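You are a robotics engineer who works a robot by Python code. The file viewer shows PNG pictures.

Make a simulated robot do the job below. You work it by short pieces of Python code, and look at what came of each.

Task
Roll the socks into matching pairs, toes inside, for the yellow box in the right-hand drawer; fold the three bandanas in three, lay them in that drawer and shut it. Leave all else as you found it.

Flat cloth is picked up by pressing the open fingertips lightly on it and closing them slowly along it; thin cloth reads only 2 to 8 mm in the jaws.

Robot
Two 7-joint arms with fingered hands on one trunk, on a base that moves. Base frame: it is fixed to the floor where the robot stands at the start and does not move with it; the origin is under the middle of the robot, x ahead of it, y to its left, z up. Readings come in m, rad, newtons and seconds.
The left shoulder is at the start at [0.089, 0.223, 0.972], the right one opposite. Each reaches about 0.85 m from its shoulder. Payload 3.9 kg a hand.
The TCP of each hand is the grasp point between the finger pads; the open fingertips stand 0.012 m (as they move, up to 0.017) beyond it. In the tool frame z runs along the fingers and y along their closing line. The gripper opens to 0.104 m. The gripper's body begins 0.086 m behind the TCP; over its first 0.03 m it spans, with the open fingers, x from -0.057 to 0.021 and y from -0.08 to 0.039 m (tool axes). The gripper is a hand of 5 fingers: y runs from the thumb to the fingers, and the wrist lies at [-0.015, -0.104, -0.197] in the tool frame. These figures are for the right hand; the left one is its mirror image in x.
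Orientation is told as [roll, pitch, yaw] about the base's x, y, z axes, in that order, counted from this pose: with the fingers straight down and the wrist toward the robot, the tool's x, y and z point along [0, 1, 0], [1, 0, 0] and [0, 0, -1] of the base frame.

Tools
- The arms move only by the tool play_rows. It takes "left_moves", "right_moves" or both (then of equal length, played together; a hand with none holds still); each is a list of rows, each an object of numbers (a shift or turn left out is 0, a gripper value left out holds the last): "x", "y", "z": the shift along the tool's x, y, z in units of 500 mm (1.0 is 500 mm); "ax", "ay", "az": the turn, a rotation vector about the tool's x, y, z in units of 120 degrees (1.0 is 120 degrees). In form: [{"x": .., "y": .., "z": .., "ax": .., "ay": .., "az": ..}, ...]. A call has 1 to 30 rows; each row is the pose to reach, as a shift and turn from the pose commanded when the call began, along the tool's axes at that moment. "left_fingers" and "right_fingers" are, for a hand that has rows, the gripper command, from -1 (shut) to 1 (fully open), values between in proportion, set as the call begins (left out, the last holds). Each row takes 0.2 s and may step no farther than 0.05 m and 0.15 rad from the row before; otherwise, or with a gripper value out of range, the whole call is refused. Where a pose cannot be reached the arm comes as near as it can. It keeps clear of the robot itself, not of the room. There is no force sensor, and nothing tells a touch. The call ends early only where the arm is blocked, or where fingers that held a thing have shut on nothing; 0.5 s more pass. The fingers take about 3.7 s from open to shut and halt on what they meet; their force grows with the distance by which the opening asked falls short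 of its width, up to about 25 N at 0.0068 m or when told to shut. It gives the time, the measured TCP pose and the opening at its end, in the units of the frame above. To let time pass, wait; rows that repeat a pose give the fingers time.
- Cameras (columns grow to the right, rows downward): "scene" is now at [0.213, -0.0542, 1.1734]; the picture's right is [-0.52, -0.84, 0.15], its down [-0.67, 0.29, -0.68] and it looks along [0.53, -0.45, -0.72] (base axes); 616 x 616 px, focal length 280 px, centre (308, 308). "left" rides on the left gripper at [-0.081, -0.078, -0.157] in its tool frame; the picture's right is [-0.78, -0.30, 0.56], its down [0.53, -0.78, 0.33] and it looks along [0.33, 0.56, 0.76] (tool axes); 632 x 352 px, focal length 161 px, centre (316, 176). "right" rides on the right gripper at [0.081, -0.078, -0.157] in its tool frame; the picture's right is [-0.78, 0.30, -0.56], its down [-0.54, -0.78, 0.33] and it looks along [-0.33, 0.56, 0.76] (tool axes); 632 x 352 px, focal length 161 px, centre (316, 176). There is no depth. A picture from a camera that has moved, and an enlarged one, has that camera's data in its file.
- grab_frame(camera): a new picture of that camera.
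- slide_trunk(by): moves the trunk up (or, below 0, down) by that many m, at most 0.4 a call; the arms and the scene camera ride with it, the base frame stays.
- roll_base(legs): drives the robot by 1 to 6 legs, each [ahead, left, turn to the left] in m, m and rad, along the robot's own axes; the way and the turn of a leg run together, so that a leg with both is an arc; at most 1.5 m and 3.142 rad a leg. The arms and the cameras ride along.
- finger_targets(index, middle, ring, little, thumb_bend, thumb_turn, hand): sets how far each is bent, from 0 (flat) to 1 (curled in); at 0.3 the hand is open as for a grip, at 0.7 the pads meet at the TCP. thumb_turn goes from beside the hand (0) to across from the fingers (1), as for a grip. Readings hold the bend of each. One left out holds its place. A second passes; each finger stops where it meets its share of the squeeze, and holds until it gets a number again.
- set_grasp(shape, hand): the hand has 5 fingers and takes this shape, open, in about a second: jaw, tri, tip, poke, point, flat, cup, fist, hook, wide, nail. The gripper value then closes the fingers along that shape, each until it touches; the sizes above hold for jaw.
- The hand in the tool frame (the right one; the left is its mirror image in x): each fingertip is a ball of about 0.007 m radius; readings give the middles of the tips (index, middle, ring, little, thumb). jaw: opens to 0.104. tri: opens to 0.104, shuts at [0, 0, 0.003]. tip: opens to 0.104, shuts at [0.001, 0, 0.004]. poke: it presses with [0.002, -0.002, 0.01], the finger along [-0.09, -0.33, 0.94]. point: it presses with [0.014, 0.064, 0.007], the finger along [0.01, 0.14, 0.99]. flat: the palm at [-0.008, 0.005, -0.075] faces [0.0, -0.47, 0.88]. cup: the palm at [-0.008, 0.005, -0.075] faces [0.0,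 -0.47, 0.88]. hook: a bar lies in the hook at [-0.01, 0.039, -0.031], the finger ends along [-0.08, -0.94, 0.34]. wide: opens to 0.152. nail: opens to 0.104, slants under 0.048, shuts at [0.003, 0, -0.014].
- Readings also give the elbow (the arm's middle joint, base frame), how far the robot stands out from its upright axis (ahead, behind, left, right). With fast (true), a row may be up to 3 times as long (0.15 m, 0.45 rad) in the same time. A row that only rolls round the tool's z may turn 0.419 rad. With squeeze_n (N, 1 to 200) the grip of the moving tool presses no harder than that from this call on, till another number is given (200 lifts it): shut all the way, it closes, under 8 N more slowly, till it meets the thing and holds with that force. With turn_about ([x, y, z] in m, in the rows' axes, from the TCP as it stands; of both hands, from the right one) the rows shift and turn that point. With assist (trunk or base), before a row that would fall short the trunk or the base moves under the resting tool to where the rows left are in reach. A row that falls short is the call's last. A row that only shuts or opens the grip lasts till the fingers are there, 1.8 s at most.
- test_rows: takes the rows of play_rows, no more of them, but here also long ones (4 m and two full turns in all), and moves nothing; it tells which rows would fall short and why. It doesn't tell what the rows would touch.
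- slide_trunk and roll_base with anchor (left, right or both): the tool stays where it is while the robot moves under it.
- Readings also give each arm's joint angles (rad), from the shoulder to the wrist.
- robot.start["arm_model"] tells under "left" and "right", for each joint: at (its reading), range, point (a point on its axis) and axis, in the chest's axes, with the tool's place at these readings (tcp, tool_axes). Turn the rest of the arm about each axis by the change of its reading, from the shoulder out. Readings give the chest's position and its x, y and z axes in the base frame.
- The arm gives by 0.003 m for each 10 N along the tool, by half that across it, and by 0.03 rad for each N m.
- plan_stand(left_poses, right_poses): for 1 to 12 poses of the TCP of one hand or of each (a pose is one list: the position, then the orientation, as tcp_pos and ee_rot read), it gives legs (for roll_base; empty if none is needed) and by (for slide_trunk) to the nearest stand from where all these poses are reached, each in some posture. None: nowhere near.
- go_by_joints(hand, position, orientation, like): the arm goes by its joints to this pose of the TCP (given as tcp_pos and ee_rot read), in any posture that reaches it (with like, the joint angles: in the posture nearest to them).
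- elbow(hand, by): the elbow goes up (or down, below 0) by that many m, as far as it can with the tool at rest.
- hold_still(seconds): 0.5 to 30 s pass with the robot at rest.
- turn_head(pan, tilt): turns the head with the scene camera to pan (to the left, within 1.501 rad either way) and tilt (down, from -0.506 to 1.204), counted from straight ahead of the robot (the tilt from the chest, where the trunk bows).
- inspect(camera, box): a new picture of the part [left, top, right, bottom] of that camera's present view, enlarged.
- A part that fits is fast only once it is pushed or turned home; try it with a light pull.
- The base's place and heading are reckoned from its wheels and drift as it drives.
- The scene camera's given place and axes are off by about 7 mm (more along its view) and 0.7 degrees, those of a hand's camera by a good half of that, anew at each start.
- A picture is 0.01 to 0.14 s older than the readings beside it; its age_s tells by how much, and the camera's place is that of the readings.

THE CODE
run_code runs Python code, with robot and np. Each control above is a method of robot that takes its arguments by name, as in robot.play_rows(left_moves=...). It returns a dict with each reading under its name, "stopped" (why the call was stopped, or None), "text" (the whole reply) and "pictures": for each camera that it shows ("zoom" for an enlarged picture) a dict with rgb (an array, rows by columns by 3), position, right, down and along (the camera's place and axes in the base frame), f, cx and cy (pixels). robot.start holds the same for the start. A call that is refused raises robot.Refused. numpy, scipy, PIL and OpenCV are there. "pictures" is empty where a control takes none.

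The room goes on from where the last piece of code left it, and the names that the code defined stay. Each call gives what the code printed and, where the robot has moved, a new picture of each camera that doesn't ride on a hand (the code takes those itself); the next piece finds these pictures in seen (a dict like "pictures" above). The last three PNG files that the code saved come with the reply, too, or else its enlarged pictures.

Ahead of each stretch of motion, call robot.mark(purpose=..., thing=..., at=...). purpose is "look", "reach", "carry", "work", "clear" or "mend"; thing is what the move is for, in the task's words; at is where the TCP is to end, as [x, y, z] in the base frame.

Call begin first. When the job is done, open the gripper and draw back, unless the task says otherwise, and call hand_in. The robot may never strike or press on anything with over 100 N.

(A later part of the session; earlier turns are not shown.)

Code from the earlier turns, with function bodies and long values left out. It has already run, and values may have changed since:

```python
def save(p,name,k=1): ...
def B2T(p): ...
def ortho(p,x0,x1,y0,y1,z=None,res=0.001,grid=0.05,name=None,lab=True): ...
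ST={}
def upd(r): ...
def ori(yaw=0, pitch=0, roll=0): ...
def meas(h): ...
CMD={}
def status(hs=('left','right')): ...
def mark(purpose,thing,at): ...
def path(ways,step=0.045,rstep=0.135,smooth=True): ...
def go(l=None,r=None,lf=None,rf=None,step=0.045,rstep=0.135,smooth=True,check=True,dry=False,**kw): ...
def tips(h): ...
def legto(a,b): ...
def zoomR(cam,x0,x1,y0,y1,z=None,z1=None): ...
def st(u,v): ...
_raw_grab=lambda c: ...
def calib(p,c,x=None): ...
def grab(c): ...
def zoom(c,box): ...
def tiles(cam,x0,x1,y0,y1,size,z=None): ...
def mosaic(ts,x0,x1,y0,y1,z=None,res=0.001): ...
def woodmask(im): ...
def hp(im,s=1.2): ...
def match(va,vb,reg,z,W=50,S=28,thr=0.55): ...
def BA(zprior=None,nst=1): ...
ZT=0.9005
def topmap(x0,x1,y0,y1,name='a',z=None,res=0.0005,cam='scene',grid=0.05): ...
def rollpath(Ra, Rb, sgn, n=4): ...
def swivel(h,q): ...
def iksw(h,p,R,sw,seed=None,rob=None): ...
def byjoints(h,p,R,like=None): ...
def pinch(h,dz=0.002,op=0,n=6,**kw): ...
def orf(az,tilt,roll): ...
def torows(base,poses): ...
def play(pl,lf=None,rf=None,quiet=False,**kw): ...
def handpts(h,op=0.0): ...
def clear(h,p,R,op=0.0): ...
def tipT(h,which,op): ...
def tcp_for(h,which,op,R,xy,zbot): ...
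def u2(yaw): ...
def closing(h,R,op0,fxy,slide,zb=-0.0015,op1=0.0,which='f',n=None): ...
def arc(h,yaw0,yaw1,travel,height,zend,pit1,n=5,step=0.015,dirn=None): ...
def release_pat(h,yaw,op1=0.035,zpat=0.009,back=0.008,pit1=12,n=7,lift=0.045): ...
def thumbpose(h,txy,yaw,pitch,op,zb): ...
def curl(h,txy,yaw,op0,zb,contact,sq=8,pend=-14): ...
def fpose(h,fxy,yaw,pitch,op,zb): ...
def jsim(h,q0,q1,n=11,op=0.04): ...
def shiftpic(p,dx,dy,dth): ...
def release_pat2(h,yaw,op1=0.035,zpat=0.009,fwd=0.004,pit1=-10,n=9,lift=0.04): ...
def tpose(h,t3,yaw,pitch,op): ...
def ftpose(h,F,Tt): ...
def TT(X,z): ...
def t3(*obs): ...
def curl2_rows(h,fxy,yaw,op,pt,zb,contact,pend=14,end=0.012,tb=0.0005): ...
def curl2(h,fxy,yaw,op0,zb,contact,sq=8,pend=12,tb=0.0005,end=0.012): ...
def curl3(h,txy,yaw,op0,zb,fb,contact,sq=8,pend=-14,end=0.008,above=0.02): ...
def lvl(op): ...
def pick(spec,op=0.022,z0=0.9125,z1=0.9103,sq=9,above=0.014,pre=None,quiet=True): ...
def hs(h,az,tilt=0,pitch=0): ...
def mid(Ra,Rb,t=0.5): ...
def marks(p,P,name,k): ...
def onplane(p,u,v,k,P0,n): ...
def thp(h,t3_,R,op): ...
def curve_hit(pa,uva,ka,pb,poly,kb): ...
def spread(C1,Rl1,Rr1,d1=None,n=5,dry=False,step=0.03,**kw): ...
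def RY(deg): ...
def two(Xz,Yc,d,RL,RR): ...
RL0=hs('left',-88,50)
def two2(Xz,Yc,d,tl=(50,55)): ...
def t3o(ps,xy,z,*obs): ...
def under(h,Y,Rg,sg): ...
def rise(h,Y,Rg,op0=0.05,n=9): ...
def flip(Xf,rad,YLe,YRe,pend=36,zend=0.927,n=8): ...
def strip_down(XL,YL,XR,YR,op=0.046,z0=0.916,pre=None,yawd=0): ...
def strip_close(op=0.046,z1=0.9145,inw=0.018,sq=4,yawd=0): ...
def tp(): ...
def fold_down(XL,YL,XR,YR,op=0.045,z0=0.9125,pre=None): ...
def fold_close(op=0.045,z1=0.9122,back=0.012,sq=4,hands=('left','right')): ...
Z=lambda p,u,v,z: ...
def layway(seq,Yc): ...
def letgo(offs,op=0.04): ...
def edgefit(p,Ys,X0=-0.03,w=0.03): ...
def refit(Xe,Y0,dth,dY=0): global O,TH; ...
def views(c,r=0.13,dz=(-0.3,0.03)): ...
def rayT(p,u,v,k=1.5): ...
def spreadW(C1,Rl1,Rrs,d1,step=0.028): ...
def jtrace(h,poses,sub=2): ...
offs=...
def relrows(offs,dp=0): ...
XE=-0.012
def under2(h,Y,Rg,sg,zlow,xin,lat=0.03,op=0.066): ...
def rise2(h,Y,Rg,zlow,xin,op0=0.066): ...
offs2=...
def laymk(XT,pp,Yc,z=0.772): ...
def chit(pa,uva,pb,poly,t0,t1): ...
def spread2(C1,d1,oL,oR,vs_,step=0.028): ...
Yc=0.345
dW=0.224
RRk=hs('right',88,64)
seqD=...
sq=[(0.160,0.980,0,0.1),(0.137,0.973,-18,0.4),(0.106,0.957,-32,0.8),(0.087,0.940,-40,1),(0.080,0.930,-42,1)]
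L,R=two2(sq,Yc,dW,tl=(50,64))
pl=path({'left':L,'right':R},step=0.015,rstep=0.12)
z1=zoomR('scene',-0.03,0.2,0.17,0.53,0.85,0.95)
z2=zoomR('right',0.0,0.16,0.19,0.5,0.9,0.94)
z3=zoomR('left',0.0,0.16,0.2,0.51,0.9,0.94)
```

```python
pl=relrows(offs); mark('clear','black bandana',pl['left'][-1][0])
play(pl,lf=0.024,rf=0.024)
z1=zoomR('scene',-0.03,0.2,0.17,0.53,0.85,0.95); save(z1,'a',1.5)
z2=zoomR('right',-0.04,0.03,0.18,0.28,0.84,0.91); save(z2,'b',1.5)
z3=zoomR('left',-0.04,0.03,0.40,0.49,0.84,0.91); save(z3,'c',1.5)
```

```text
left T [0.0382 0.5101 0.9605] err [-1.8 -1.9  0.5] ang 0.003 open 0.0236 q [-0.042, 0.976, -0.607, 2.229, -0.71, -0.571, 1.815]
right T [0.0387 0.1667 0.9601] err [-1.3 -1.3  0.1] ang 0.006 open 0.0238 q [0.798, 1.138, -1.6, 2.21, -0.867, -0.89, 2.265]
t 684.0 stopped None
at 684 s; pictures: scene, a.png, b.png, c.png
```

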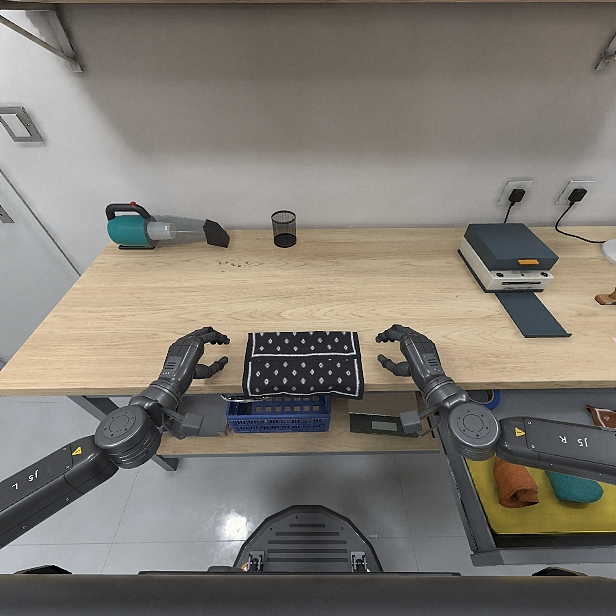

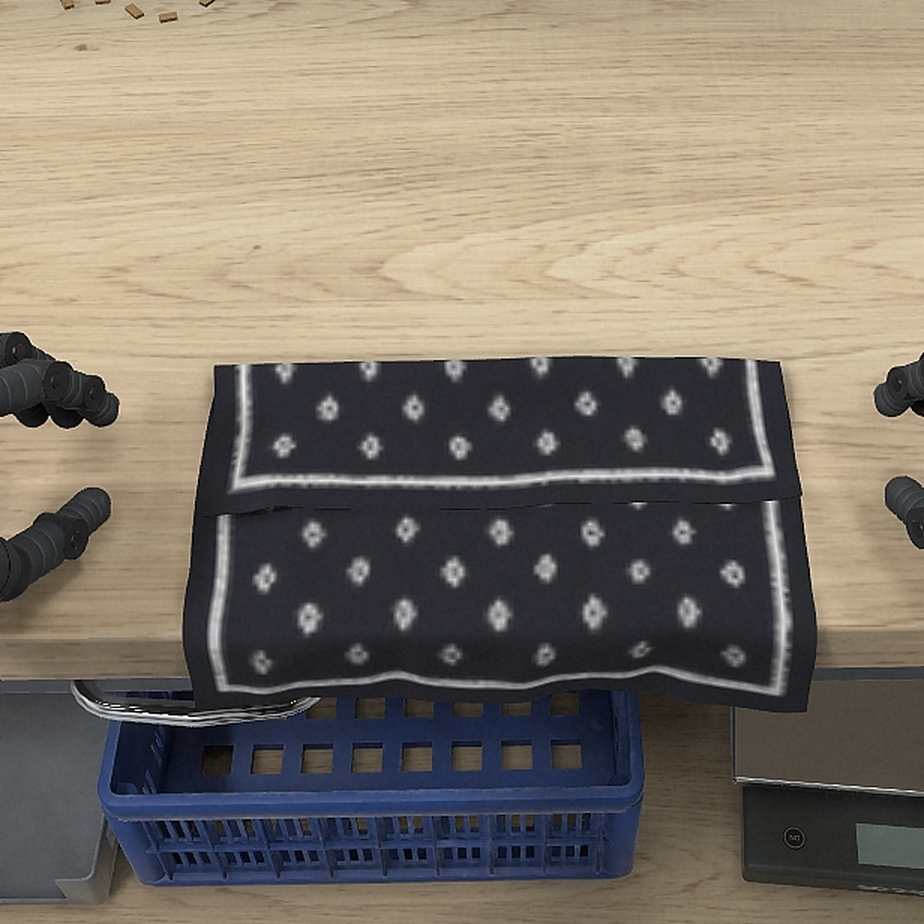

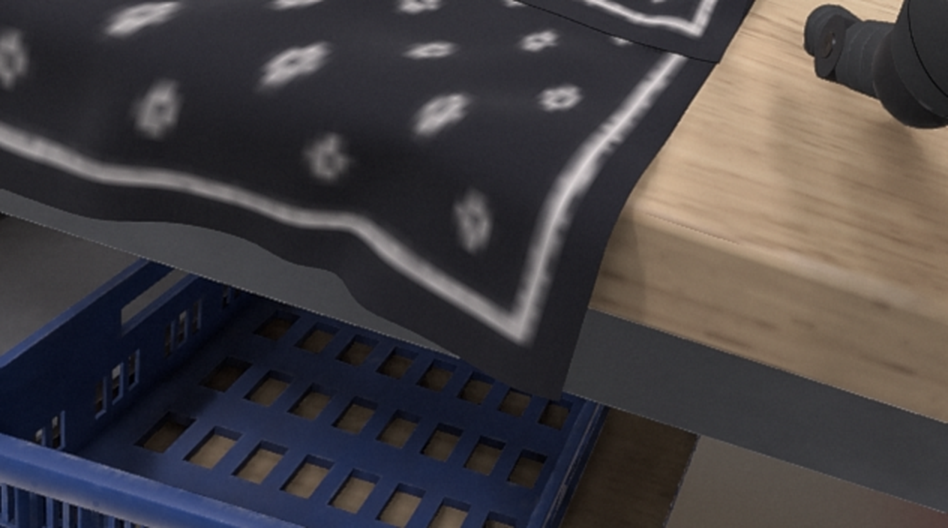

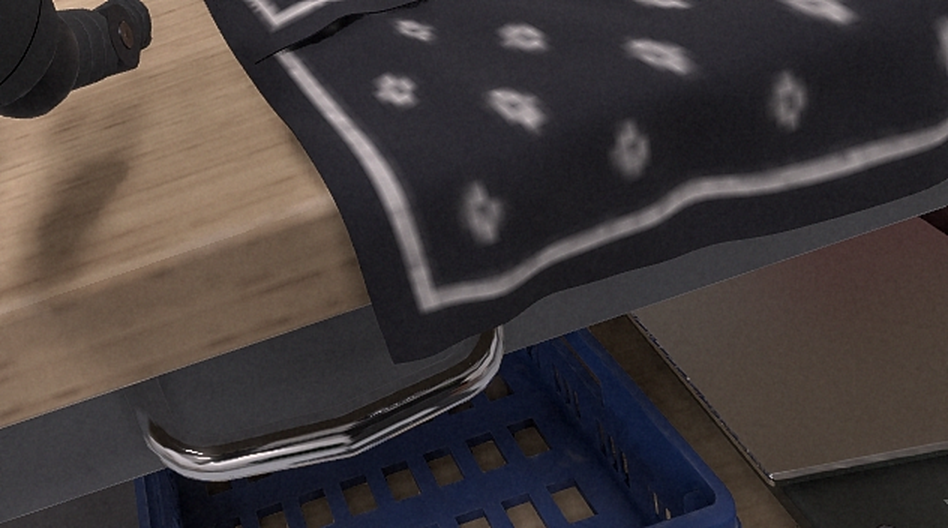

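```python
print('hem',[Z(z1,u,v,0.904) for u,v in((200,516),(400,507),(620,502),(802,496))])
print('fold',[Z(z1,u,v,0.911) for u,v in((215,365),(480,358),(780,361))])
print('right corner',t3((z1,806,712,1.5),(z2,557,402,1.5)),t3((z1,778,691,1.5),(z2,520,337,1.5)))
print('left corner',t3((z1,198,706,1.5),(z3,394,364,1.5)),t3((z1,223,688,1.5),(z3,430,303,1.5)))
print('sides at edge',Z(z1,184,630,0.902),Z(z1,817,625,0.902))
RgL=ori(-30,-70); RgR=ori(12,-70)
YL,YR=0.452,0.224
L=under2('left',YL,RgL,1,0.841,-0.0105); R=under2('right',YR,RgR,-1,0.841,-0.0105,lat=0.012)
pl=path({'left':L,'right':R}); rs={'left':rise2('left',YL,RgL,0.841,-0.0105),'right':rise2('right',YR,RgR,0.841,-0.0105)}
C0=dict(CMD); CMD.update({h:rs[h][-1] for h in rs}); FL,FR=flip(0.043,0.062,YL+0.003,YR-0.003,pend=50); pf=path({'left':FL,'right':FR},rstep=0.13); CMD.update(C0)
for h in pl:
    seqq=pl[h]+rs[h]+pf[h]; Q,err,el=jtrace(h,seqq); print(h,err,np.abs(np.diff(Q,axis=0)).max())
    for i in range(0,len(seqq),6):
        pp,RR_=seqq[i]; wr=pp+RR_@np.array([-0.015*(1 if h=='right' else -1),-0.104,-0.197]); print(i,Q[i+1].round(2),'wrist',wr.round(3),'elbow',el[i].round(2))
    print(Q[-1].round(2))
go(l=L,r=R,dry=True)
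p=grab('scene'); w=zoomR('scene',-0.32,0.0,-0.03,0.09,0.75,0.86); ortho(w,-0.34,0.0,-0.06,0.1,z=0.85,res=0.0006,name='a',grid=0.02)
```

```text
hem [array([0.046, 0.471, 0.904]), array([0.05 , 0.382, 0.904]), array([0.051, 0.283, 0.904]), array([0.053, 0.2  , 0.904])]
fold [array([0.127, 0.474, 0.911]), array([0.129, 0.346, 0.911]), array([0.125, 0.201, 0.911])]
right corner (array([-0.0246,  0.2026,  0.8497]), array([0.0005, 0.0005])) (array([-0.0217,  0.2164,  0.8632]), array([0.001, 0.001]))
left corner (array([-0.0213,  0.4697,  0.8576]), array([0.0002, 0.0002])) (array([-0.0199,  0.4569,  0.8712]), array([0.0003, 0.0003]))
sides at edge [-0.009  0.47   0.902] [-0.01   0.203  0.902]
left 1.6511885447421504e-05 0.4823759430003767
0 [-0.19  0.94 -0.53  2.25 -0.94 -0.52  1.89] wrist [-0.184  0.601  1.005] elbow [-0.39  0.82  1.04]
6 [-0.04  0.89 -1.02  1.85 -2.13 -0.93  2.61] wrist [-0.224  0.593  0.862] elbow [-0.37  0.8   1.02]
12 [ 0.22  0.84 -1.26  1.75 -1.97 -0.98  2.55] wrist [-0.185  0.57   0.853] elbow [-0.31  0.79  1.02]
18 [ 0.27  0.9  -1.37  1.85 -1.89 -1.03  2.47] wrist [-0.202  0.573  0.871] elbow [-0.31  0.8   1.04]
24 [ 0.32  0.93 -1.43  1.88 -1.86 -1.07  2.45] wrist [-0.206  0.575  0.877] elbow [-0.3   0.81  1.04]
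30 [ 0.68  1.07 -1.33  2.35 -0.25 -0.88  1.63] wrist [-0.155  0.554  1.068] elbow [-0.26  0.84  1.11]
36 [ 1.19  0.83 -1.35  1.9   1.09 -1.17  1.16] wrist [0.018 0.531 1.163] elbow [-0.15  0.78  1.16]
[ 1.28  0.45 -1.41  1.08  1.6  -1.52  0.83]
right 5.050008733612728e-07 0.2631306978578012
0 [ 0.72  1.12 -1.62  2.25 -0.98 -1.01  2.22] wrist [-0.187  0.092  1.006] elbow [-0.28 -0.17  1.12]
6 [ 0.39  0.77 -1.66  1.87 -1.62 -1.43  2.12] wrist [-0.252  0.157  0.862] elbow [-0.29 -0.1   1.02]
12 [ 0.41  0.72 -1.58  1.77 -1.59 -1.35  2.17] wrist [-0.213  0.166  0.853] elbow [-0.28 -0.09  1.01]
18 [ 0.36  0.76 -1.55  1.87 -1.61 -1.33  2.11] wrist [-0.23   0.164  0.871] elbow [-0.29 -0.1   1.01]
24 [ 0.33  0.77 -1.52  1.9  -1.63 -1.31  2.09] wrist [-0.235  0.163  0.877] elbow [-0.3  -0.1   1.01]
30 [ 0.61  0.87 -1.27  2.37 -0.27 -1.25  1.51] wrist [-0.172  0.168  1.074] elbow [-0.25 -0.12  1.06]
36 [ 1.02  0.69 -1.11  1.89  0.94 -1.41  1.17] wrist [0.012 0.165 1.168] elbow [-0.15 -0.08  1.12]
[ 1.2   0.38 -1.23  1.03  1.46 -1.61  0.8 ]
12 rows: ['every row is in reach']
at 684 s; pictures: scene, a.png
```

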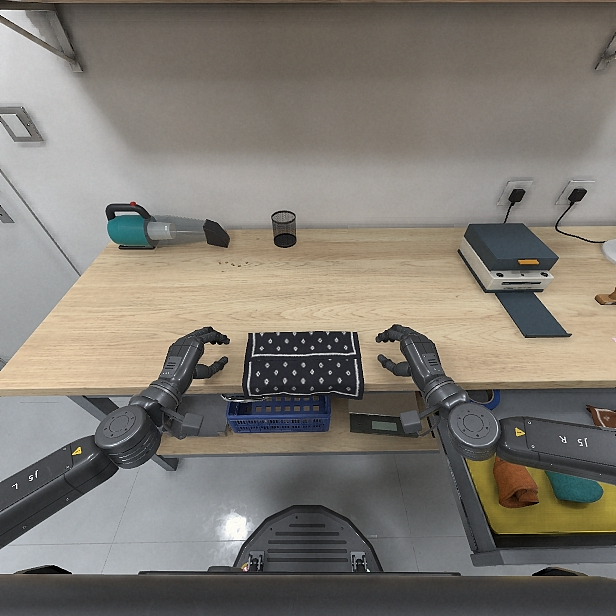

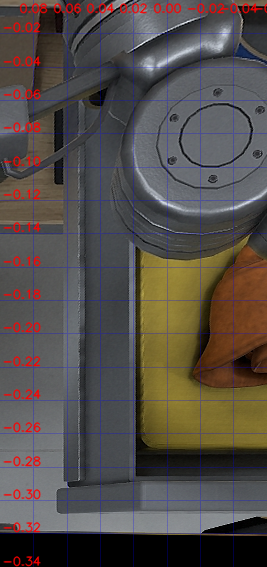

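```python
YL,YR=0.4525,0.2245
L=under2('left',YL,RgL,1,0.843,-0.0125); R=under2('right',YR,RgR,-1,0.839,-0.0125,lat=0.012)
mark('reach','black bandana',L[-1][0])
go(l=L,r=R,lf=0.066,rf=0.066); tp(); print(B2T(np.array(ST['right_elbow'])))
z1=zoomR('scene',-0.06,0.1,0.17,0.53,0.84,0.95); save(z1,'a',1.5)
z2=zoomR('right',-0.04,0.02,0.19,0.27,0.83,0.93); save(z2,'b',1.5)
z3=zoomR('left',-0.04,0.02,0.41,0.49,0.83,0.93); save(z3,'c',1.5)
```

```text
left T [-0.0034  0.4456  0.8827] err [-0.5 -1.4  0.4] ang 0.006 open 0.0668 q [-0.084, 0.707, -0.822, 1.745, -2.307, -0.764, 2.747]
right T [-0.0024  0.2256  0.879 ] err [-0.8 -1.2  0.7] ang 0.003 open 0.0662 q [0.489, 0.703, -1.702, 1.758, -1.55, -1.426, 2.173]
t 686.7 stopped None
left [[0.0087, 0.4322, 0.9187], [0.0166, 0.4462, 0.9199], [0.022, 0.4618, 0.9201], [-0.0133, 0.4512, 0.8427]] 0.0668
right [[0.0131, 0.2346, 0.915], [0.0173, 0.2176, 0.9153], [0.0171, 0.2017, 0.9167], [-0.0127, 0.2231, 0.8393]] 0.0662
[-0.2609 -0.0854  1.012 ]
at 687 s; pictures: scene, a.png, b.png, c.png
```

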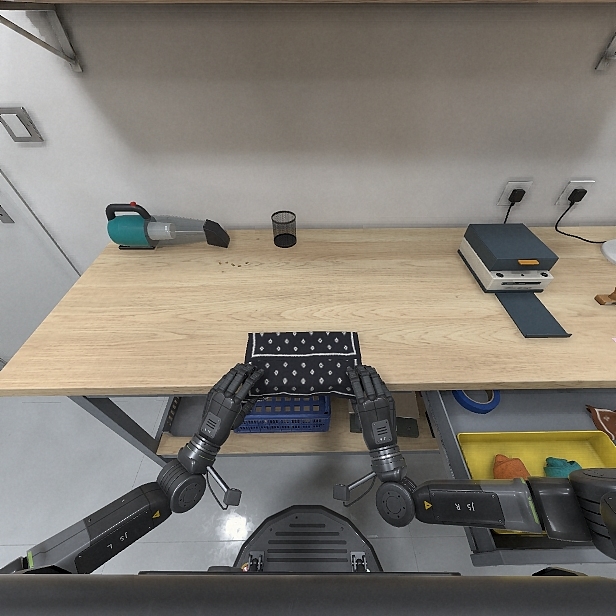

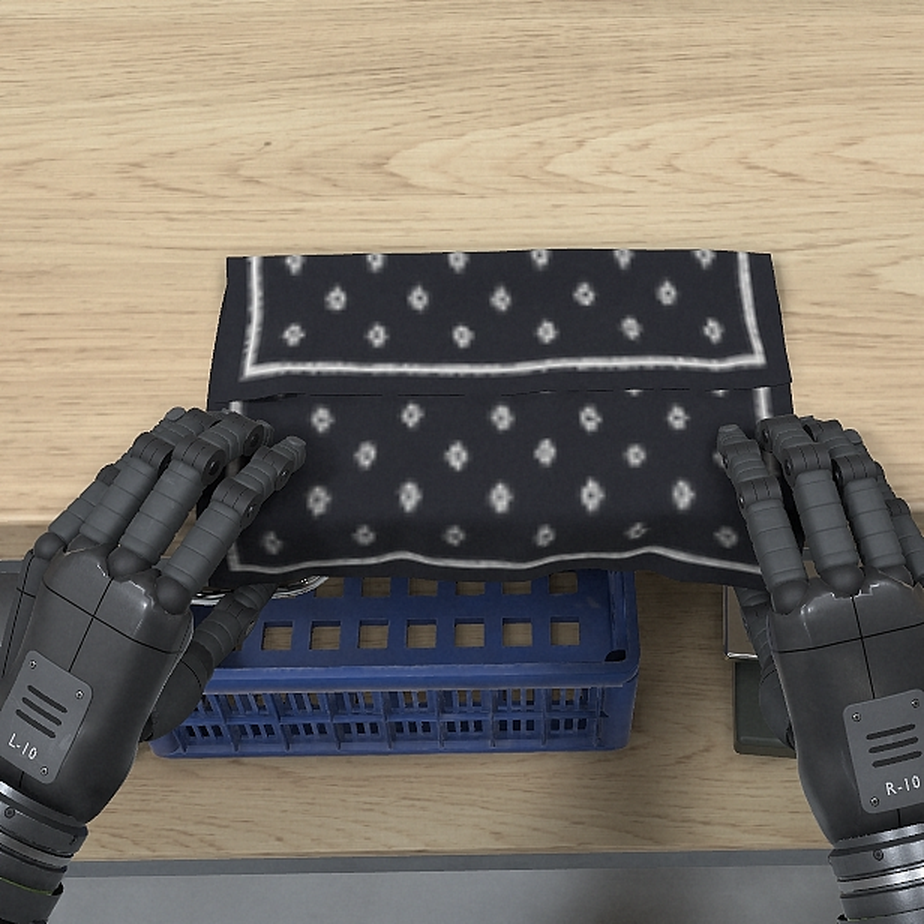

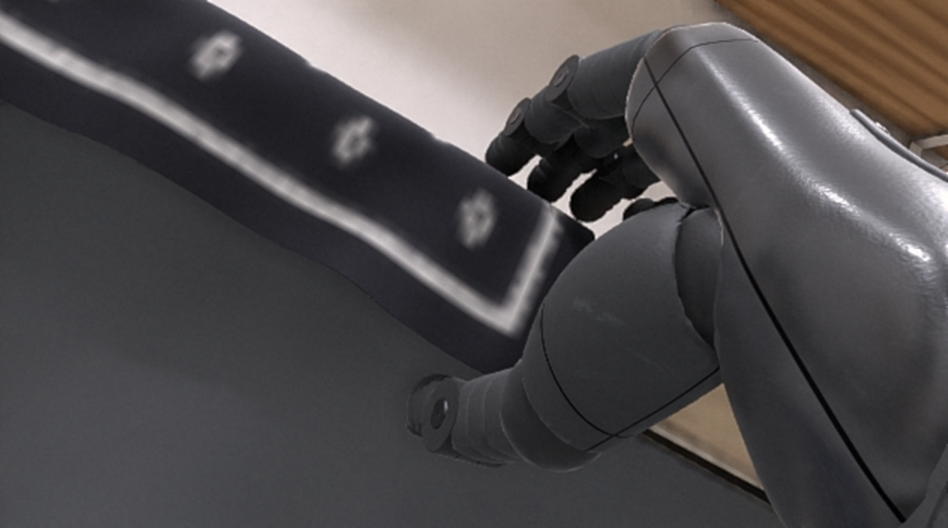

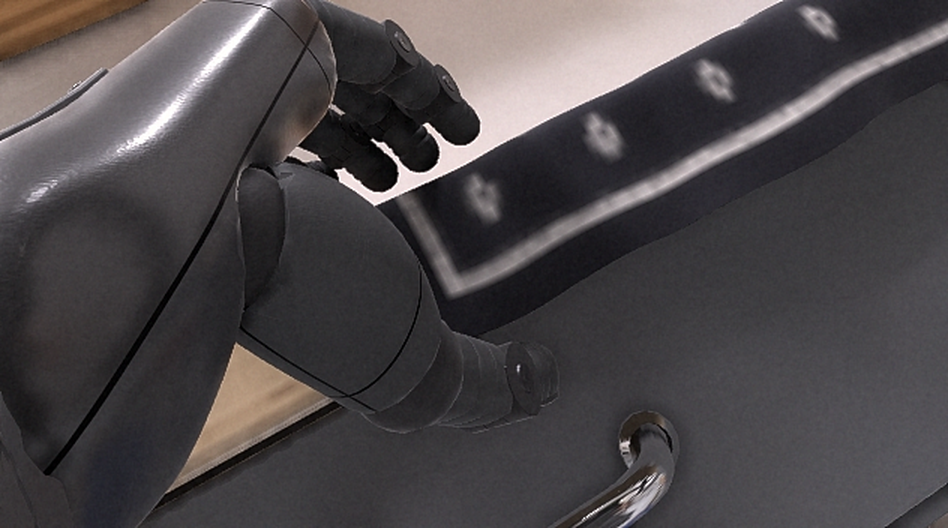

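```python
def rise3(h,Y,Rg,zlow,xin,xend,op0=0.066):
    rows=[]; n=int(np.ceil(op0/0.0056))+1
    for i in range(1,n+1):
        o=max(0.0,op0-0.0056*i); z=min(0.899,zlow+(0.899-zlow)*(op0-o)/(op0-0.008))
        x=np.interp(z,[0.851,0.862,0.875,0.897],[xin,XE-0.0098,XE-0.0102,xend]); rows.append((thp(h,[x,Y,z],Rg,o),Rg))
    return rows
rs={'left':rise3('left',YL,RgL,0.843,-0.0125,XE-0.014),'right':rise3('right',YR,RgR,0.839,-0.0125,XE-0.018)}
play(rs,lf=0,rf=0,squeeze_n=4); tp()
z1=zoomR('scene',-0.06,0.1,0.17,0.53,0.84,0.95); save(z1,'a',1.5)
z2=zoomR('right',-0.06,0.02,0.19,0.27,0.87,0.93); save(z2,'b',1.5)
z3=zoomR('left',-0.06,0.02,0.41,0.49,0.87,0.93); save(z3,'c',1.5)
```

```text
left T [-0.0272  0.4507  0.9075] err [-1.  -1.9  0.2] ang 0.008 open 0.0 q [-0.168, 0.77, -0.789, 1.883, -2.26, -0.747, 2.674]
right T [-0.0312  0.2239  0.9074] err [-1.  -0.6  0.1] ang 0.003 open 0.0 q [0.475, 0.766, -1.726, 1.913, -1.566, -1.456, 2.077]
t 690.5 stopped None
left [[-0.0281, 0.4434, 0.9066], [-0.018, 0.4567, 0.9085], [-0.013, 0.4733, 0.9069], [-0.0254, 0.4514, 0.8967]] 0.0
right [[-0.0283, 0.2318, 0.9075], [-0.0254, 0.2132, 0.9058], [-0.0245, 0.1973, 0.9067], [-0.0311, 0.2248, 0.8968]] 0.0
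at 691 s; pictures: scene, a.png, b.png, c.png
```

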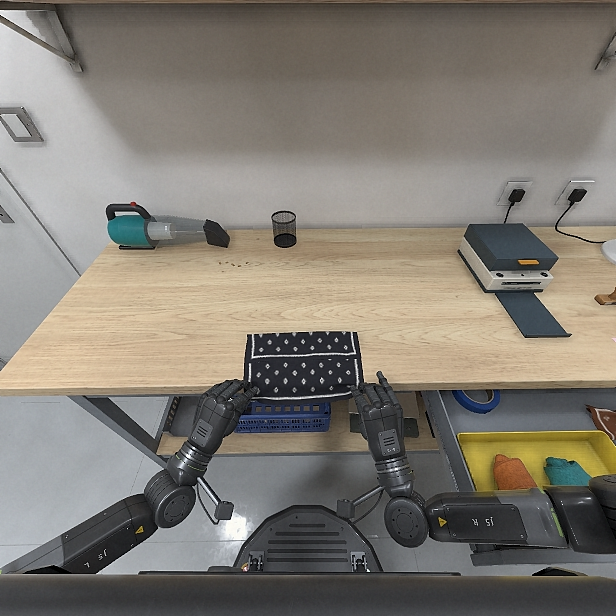

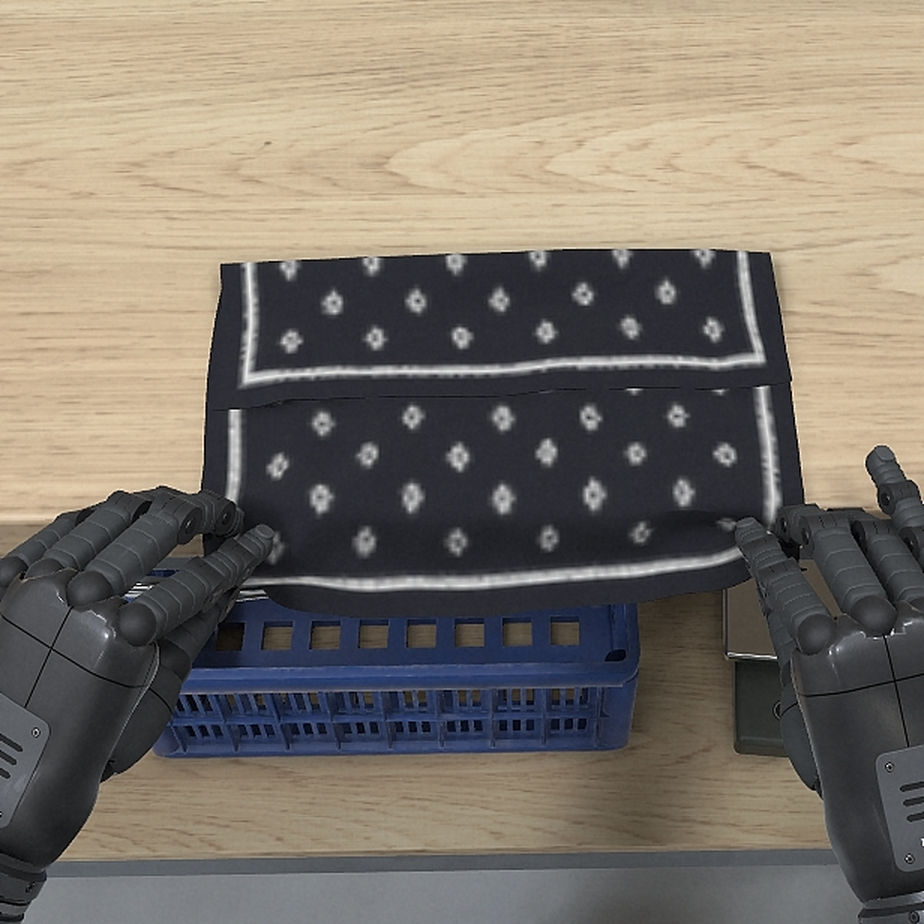

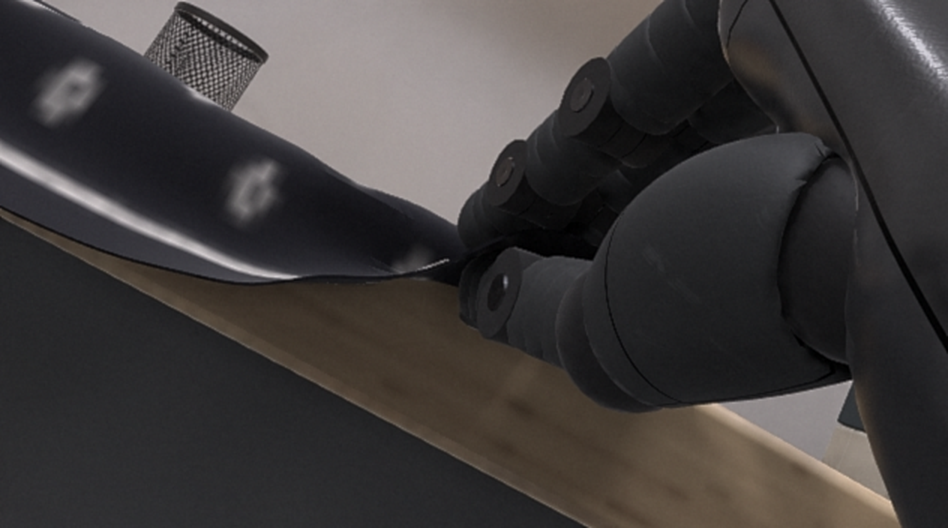

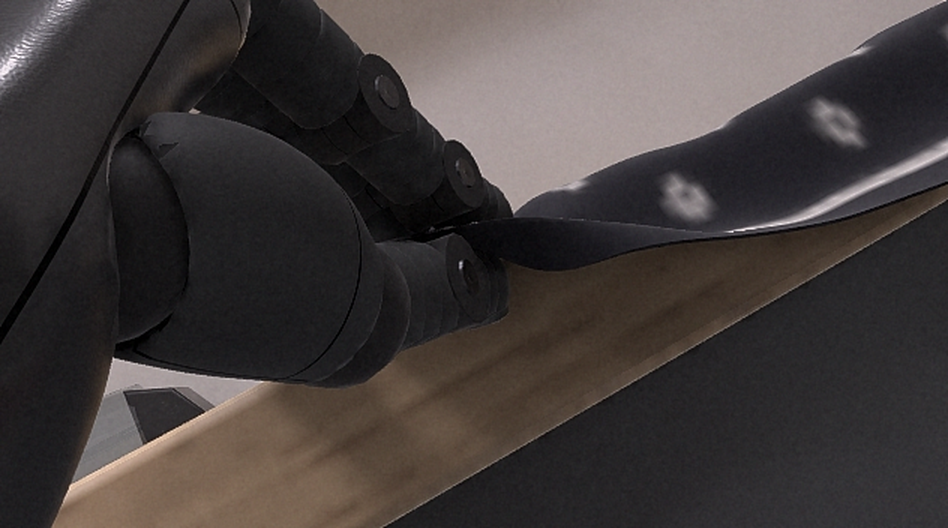

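```python
for h in('left','right'):
    p_,R_=meas(h); print(h,((B2T(np.array(tips(h)))-p_)@R_).round(3).tolist())
print([ (k,ST[k]) for k in ST if 'bend' in k or 'finger' in k])
print('fold',[Z(z1,u,v,0.911) for u,v in((221,264),(500,251),(770,253))],'hem',[Z(z1,u,v,0.904) for u,v in((210,410),(500,395),(790,381))])
```

```text
left [[-0.007, 0.0, 0.003], [0.01, 0.003, 0.004], [0.027, -0.0, 0.001], [0.043, 0.001, -0.012], [0.002, -0.01, 0.005]]
right [[0.007, 0.002, 0.004], [-0.012, -0.0, 0.004], [-0.027, -0.0, 0.001], [-0.043, 0.044, -0.013], [0.001, -0.01, 0.004]]
[('left_bend', [0.7, 0.71, 0.72, 0.72, 0.7, 1.0]), ('left_fingertips', [[-0.0067, 0.0001, 0.003], [0.0098, 0.0026, 0.0043], [0.0267, -0.0002, 0.001], [0.0428, 0.0015, -0.0119], [0.0016, -0.0098, 0.0047]]), ('right_bend', [0.7, 0.71, 0.72, 0.44, 0.7, 1.0]), ('right_fingertips', [[0.0071, 0.0016, 0.0042], [-0.0116, -0.0003, 0.0038], [-0.0274, -0.0003, 0.0013], [-0.0433, 0.0438, -0.0134], [0.0009, -0.0099, 0.0039]])]
fold [array([0.122, 0.476, 0.911]), array([0.128, 0.337, 0.911]), array([0.125, 0.202, 0.911])] hem [array([0.042, 0.472, 0.904]), array([0.048, 0.337, 0.904]), array([0.053, 0.201, 0.904])]
at 691 s; pictures: none, as the robot has not moved
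```

```python
status()
FL,FR=flip(0.039,0.063,0.4565,0.2215,pend=50,zend=0.928)
print([w[0].round(3) for w in FL],[w[0].round(3) for w in FR])
if go(l=FL,r=FR,rstep=0.13,dry=True):
    mark('work','black bandana',FL[-1][0])
    go(l=FL[:4],r=FR[:4],rstep=0.13,rf=0,squeeze_n=4)
    print(ST['right_bend'],ST['left_bend'])
    z1=zoomR('scene',-0.02,0.16,0.17,0.53,0.9,0.98); save(z1,'a',1.5)
```

```text
left T [-0.0272  0.4507  0.9075] err [-1.  -1.9  0.2] ang 0.008 open 0.0 q [-0.168, 0.77, -0.789, 1.883, -2.26, -0.747, 2.674]
right T [-0.0312  0.2239  0.9074] err [-1.  -0.6  0.1] ang 0.003 open 0.0 q [0.475, 0.766, -1.726, 1.913, -1.566, -1.456, 2.077]
t 690.5 stopped None
[array([-0.022,  0.453,  0.927]), array([-0.01 ,  0.454,  0.944]), array([0.007, 0.454, 0.957]), array([0.028, 0.455, 0.964]), array([0.05 , 0.455, 0.964]), array([0.07 , 0.456, 0.957]), array([0.087, 0.456, 0.945]), array([0.098, 0.456, 0.928])] [array([-0.025,  0.224,  0.927]), array([-0.012,  0.224,  0.944]), array([0.007, 0.223, 0.957]), array([0.028, 0.223, 0.964]), array([0.05 , 0.223, 0.964]), array([0.07 , 0.222, 0.957]), array([0.087, 0.222, 0.945]), array([0.098, 0.222, 0.928])]
17 rows: ['every row is in reach']
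left T [0.0281 0.453  0.9636] err [ 0.  -1.5 -0.1] ang 0.004 open 0.0 q [0.609, 0.922, -0.93, 2.286, 0.449, -1.091, 1.18]
right T [0.0277 0.2225 0.9633] err [-0.4 -0.5 -0.4] ang 0.002 open 0.0 q [0.99, 0.857, -1.367, 2.295, 0.333, -1.306, 1.517]
t 694.1 stopped None
[0.7, 0.71, 0.72, 0.44, 0.7, 1.0] [0.7, 0.71, 0.72, 0.72, 0.7, 1.0]
at 694 s; pictures: scene, a.png
```

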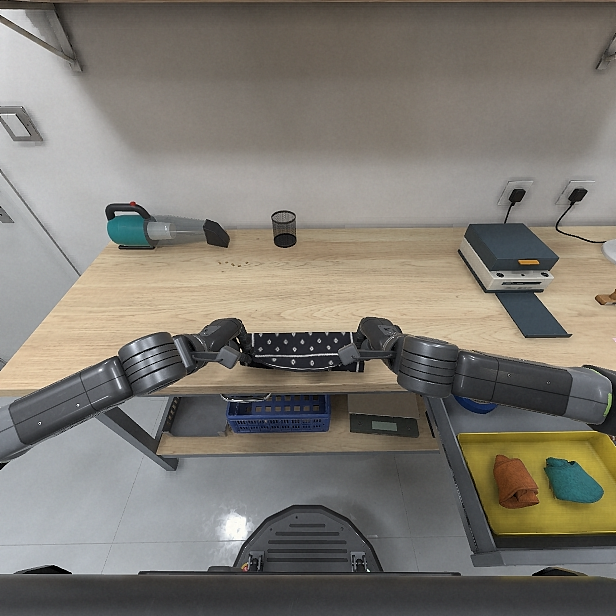

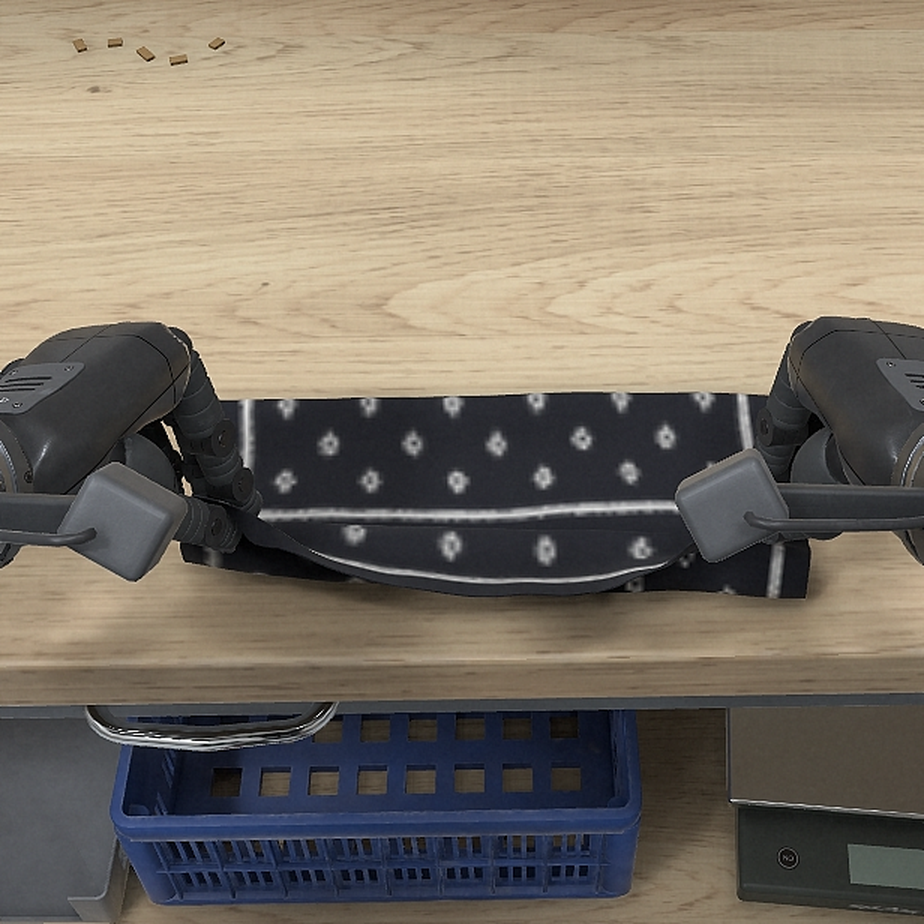

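```python
mark('mend','black bandana',CMD['right'][0])
r=upd(robot.finger_targets(little=0.72,hand='right')); print(r['stopped'],ST['right_bend'],ST['right_fingertips']); status()
z1=zoomR('scene',-0.02,0.16,0.17,0.53,0.9,0.98); save(z1,'a',1.5)
z2=zoomR('right',0.0,0.08,0.19,0.32,0.92,0.99); save(z2,'b',1.5)
```

```text
None [0.7, 0.71, 0.72, 0.49, 0.7, 1.0] [[0.0071, 0.0016, 0.0042], [-0.0101, -0.0004, 0.0056], [-0.0274, -0.0003, 0.0013], [-0.0447, 0.0333, -0.0105], [0.0009, -0.0099, 0.0039]]
left T [0.028  0.4531 0.9636] err [-0.1 -1.4 -0.1] ang 0.004 open 0.0 q [0.609, 0.922, -0.93, 2.286, 0.449, -1.091, 1.18]
right T [0.0277 0.2223 0.9632] err [-0.3 -0.7 -0.5] ang 0.002 open 0.0 q [0.99, 0.859, -1.367, 2.295, 0.333, -1.306, 1.517]
t 695.4 stopped None
at 695 s; pictures: scene, a.png, b.png
```

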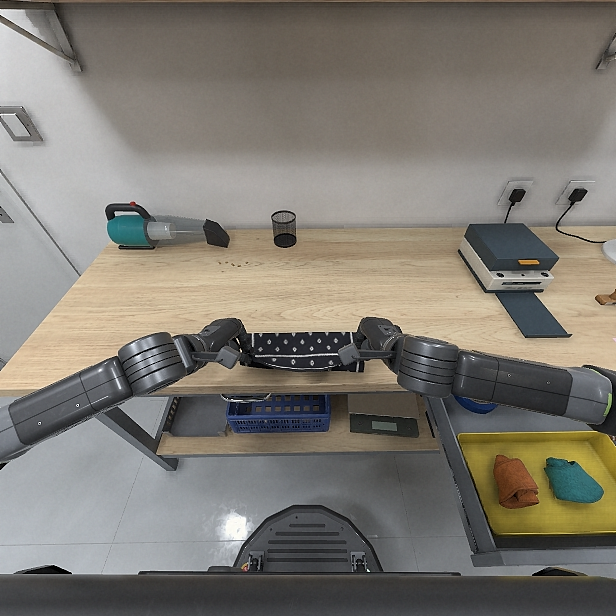

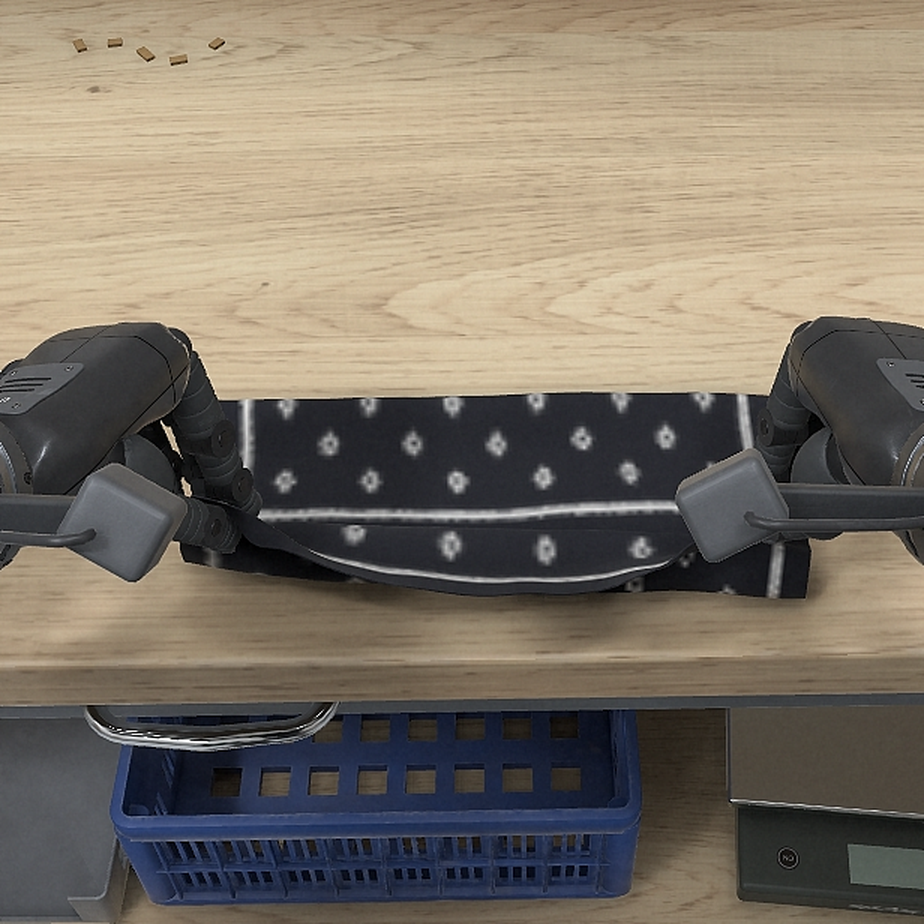

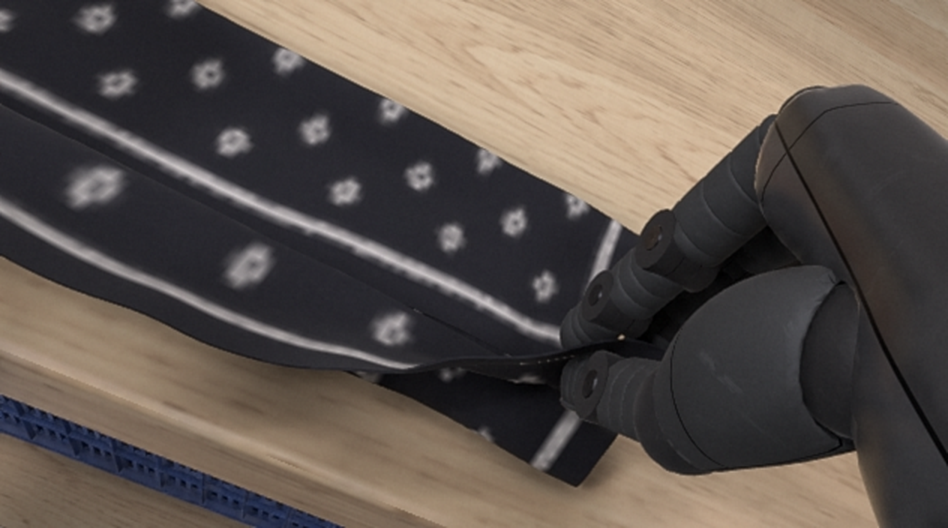

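```python
r=robot.grab_frame(camera='right'); print(r.get('time'),r.get('right_bend'),r.get('right_fingertips')); print(r['text'][:300])
lt=np.array(ST['right_fingertips'][3]); pip=np.array([-0.045,0.048,-0.045])
for pe,tl in((50,74),(50,84),(46,86),(42,86)):
    R_=RY(pe)@hs('right',88,tl); print(pe,tl,'tip',(R_@lt)[2].round(4),'pip',(R_@pip)[2].round(4),'cam',(R_@np.array([0.081,-0.078,-0.157])).round(3))
```

```text
None None None
taken
50 74 tip -0.0257 pip -0.0154 cam [0.083 0.037 0.17 ]
50 84 tip -0.0206 pip -0.0097 cam [0.077 0.067 0.164]
46 86 tip -0.0177 pip -0.0043 cam [0.064 0.073 0.167]
42 86 tip -0.0157 pip 0.0001 cam [0.052 0.073 0.171]
at 695 s; pictures: none, as the robot has not moved
```

```python
RLe=RY(51)@hs('left',-88,73); RRe=RY(49)@hs('right',88,84)
RLc=CMD['left'][1]; RRc=CMD['right'][1]
pts=[(0.050,0.964),(0.070,0.957),(0.086,0.945),(0.096,0.928)]
L=[(np.array([x,0.4545+0.0035*min(1,(i+1)/3),z]),mid(RLc,RLe,(i+1)/4),0.016) for i,(x,z) in enumerate(pts)]
R=[(np.array([x+0.003*(i+1)/4,0.223-0.003*min(1,(i+1)/3),z+0.0035*(i+1)/4]),mid(RRc,RRe,(i+1)/4),0.016) for i,(x,z) in enumerate(pts)]
mark('work','black bandana',L[-1][0])
if go(l=L,r=R,rstep=0.13,dry=True):
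    go(l=L,r=R,rstep=0.13); print(ST['right_bend'],B2T(np.array(tips('right'))).round(4).tolist())
    z1=zoomR('scene',0.0,0.16,0.17,0.53,0.9,0.95); save(z1,'a',1.5)
    z2=zoomR('right',0.02,0.14,0.2,0.48,0.9,0.93); save(z2,'b',1.5)
    z3=zoomR('left',0.02,0.14,0.2,0.48,0.9,0.93); save(z3,'c',1.5)
```

```text
9 rows: ['every row is in reach']
left T [0.095  0.4564 0.9283] err [-1.  -1.6  0.3] ang 0.003 open 0.0 q [1.075, 0.419, -0.995, 1.138, 1.307, -1.726, 0.841]
right T [0.0977 0.2183 0.932 ] err [-1.3 -1.7  0.5] ang 0.005 open 0.0 q [1.253, 0.344, -1.297, 1.056, 1.398, -1.679, 0.766]
t 698.9 stopped None
[0.7, 0.71, 0.72, 0.57, 0.7, 1.0] [[0.0964, 0.2257, 0.9283], [0.0922, 0.2088, 0.9282], [0.0937, 0.1912, 0.9303], [0.1124, 0.1702, 0.9196], [0.0885, 0.2196, 0.937]]
at 699 s; pictures: scene, a.png, b.png, c.png
```

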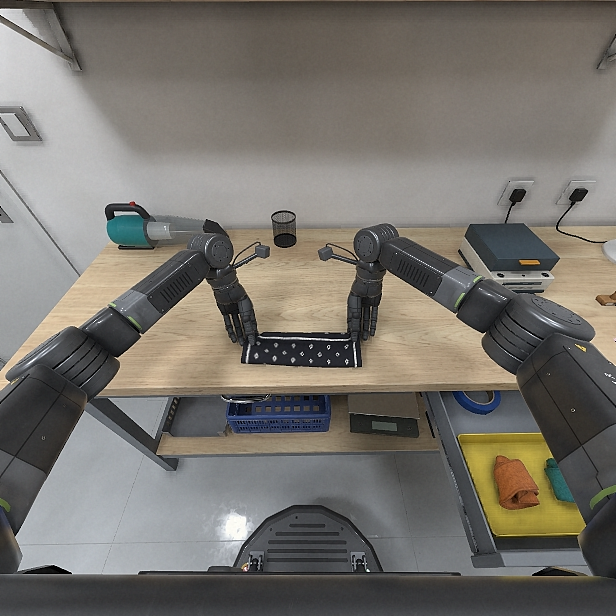

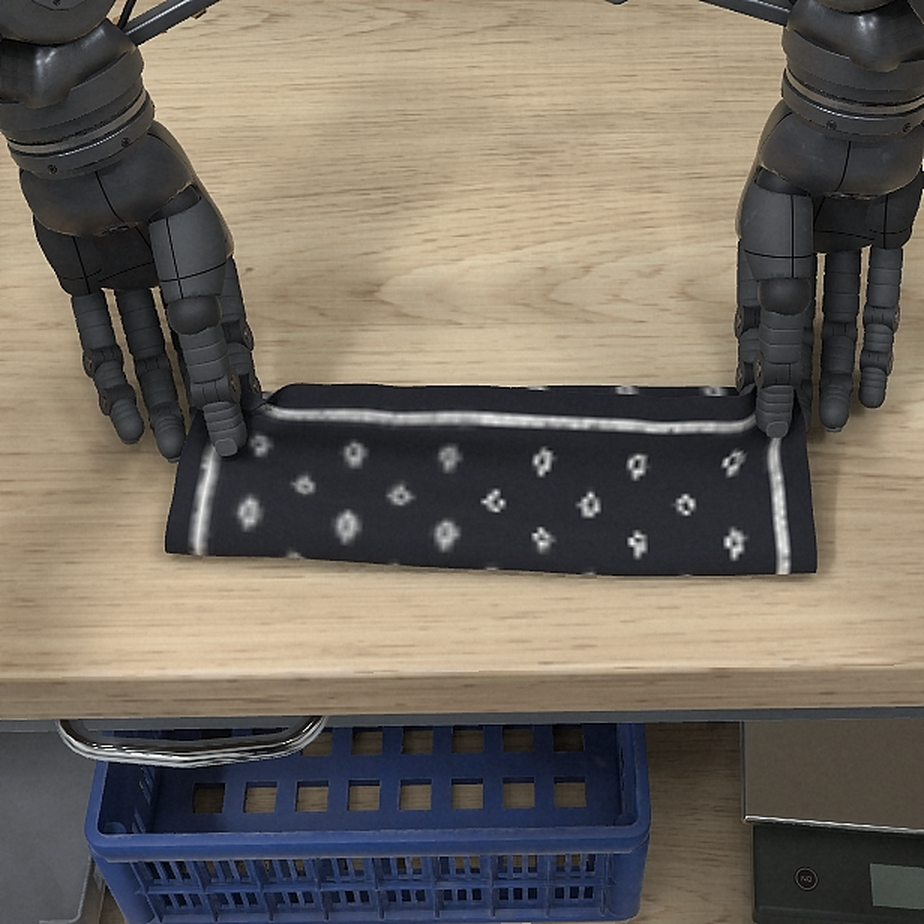

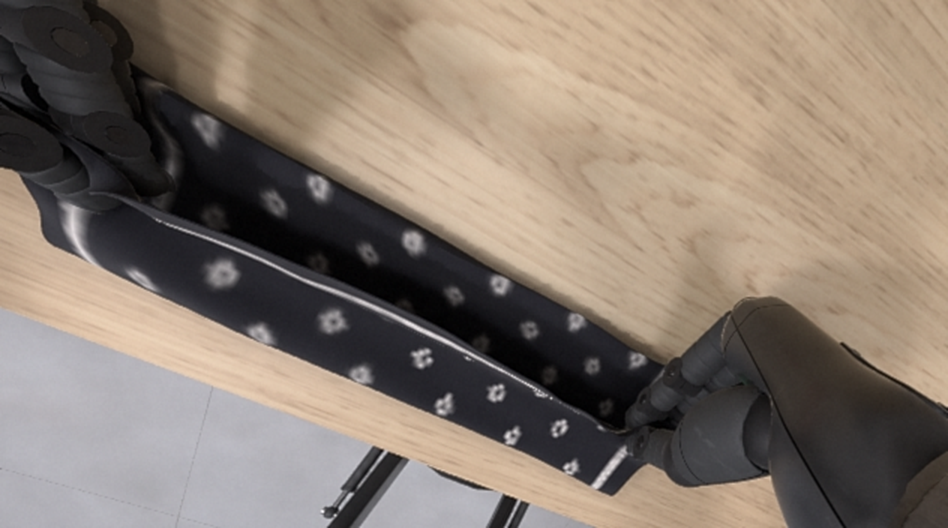

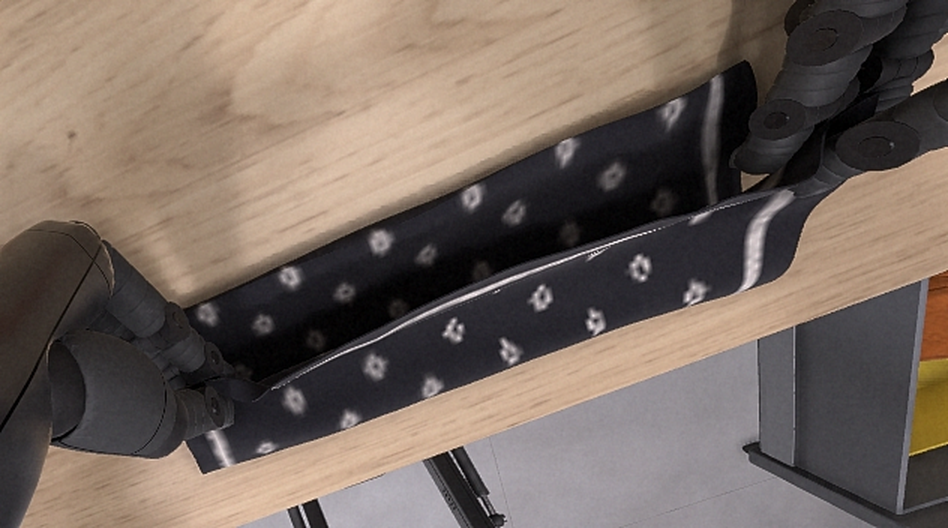

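```python
print('near fold',[Z(z1,u,v,0.907) for u,v in((166,551),(400,567),(600,575),(816,573))])
print('far fold',[Z(z1,u,v,0.911) for u,v in((540,387),(715,386))])
print('hem dots',t3((z1,543,460,1.5),(z3,541,297,1.5)),t3((z1,449,456,1.5),(z3,454,330,1.5)),t3((z1,638,464,1.5),(z3,640,267,1.5)))
```

```text
near fold [array([0.044, 0.48 , 0.907]), array([0.034, 0.38 , 0.907]), array([0.029, 0.295, 0.907]), array([0.029, 0.204, 0.907])]
far fold [array([0.128, 0.319, 0.911]), array([0.127, 0.237, 0.911])]
hem dots (array([0.0753, 0.3155, 0.9291]), array([0.0036, 0.0036])) (array([0.0768, 0.3545, 0.9311]), array([0.0051, 0.0051])) (array([0.0719, 0.2756, 0.9296]), array([0.0026, 0.0026]))
at 699 s; pictures: none, as the robot has not moved
```

```python
pL,RL_=CMD['left']; pR,RR_=CMD['right']
play({'left':[(pL+[0.001,-0.0005,0],RL_),(pL+[0.002,-0.001,0],RL_)],'right':[(pR+[0.006,0.001,-0.001],RR_),(pR+[0.011,0.002,-0.002],RY(-1)@RR_)]},quiet=True)
pl=relrows(offs2,-5); mark('clear','black bandana',pl['left'][-1][0])
play(pl,lf=0.024,rf=0.024); print(ST['right_bend'])
z1=zoomR('scene',-0.02,0.18,0.17,0.53,0.9,0.93); save(z1,'a',1.5)
ortho(z1,-0.02,0.18,0.17,0.53,z=ZT+0.011,res=0.0005,name='b',grid=0.02)
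z2=zoomR('right',0.02,0.14,0.2,0.48,0.9,0.93); save(z2,'c',1.5)
```

```text
left T [0.1259 0.503  0.9685] err [-0.1 -2.   0.5] ang 0.004 open 0.0238 q [0.979, 0.745, -0.935, 1.695, 1.047, -1.37, 0.941]
right T [0.1369 0.1727 0.9701] err [-1.1 -1.3  0.6] ang 0.001 open 0.0244 q [1.269, 0.691, -1.323, 1.648, 1.04, -1.325, 1.011]
t 701.9 stopped None
[0.61, 0.61, 0.61, 0.61, 0.61, 1.0]
at 702 s; pictures: scene, a.png, b.png, c.png
```

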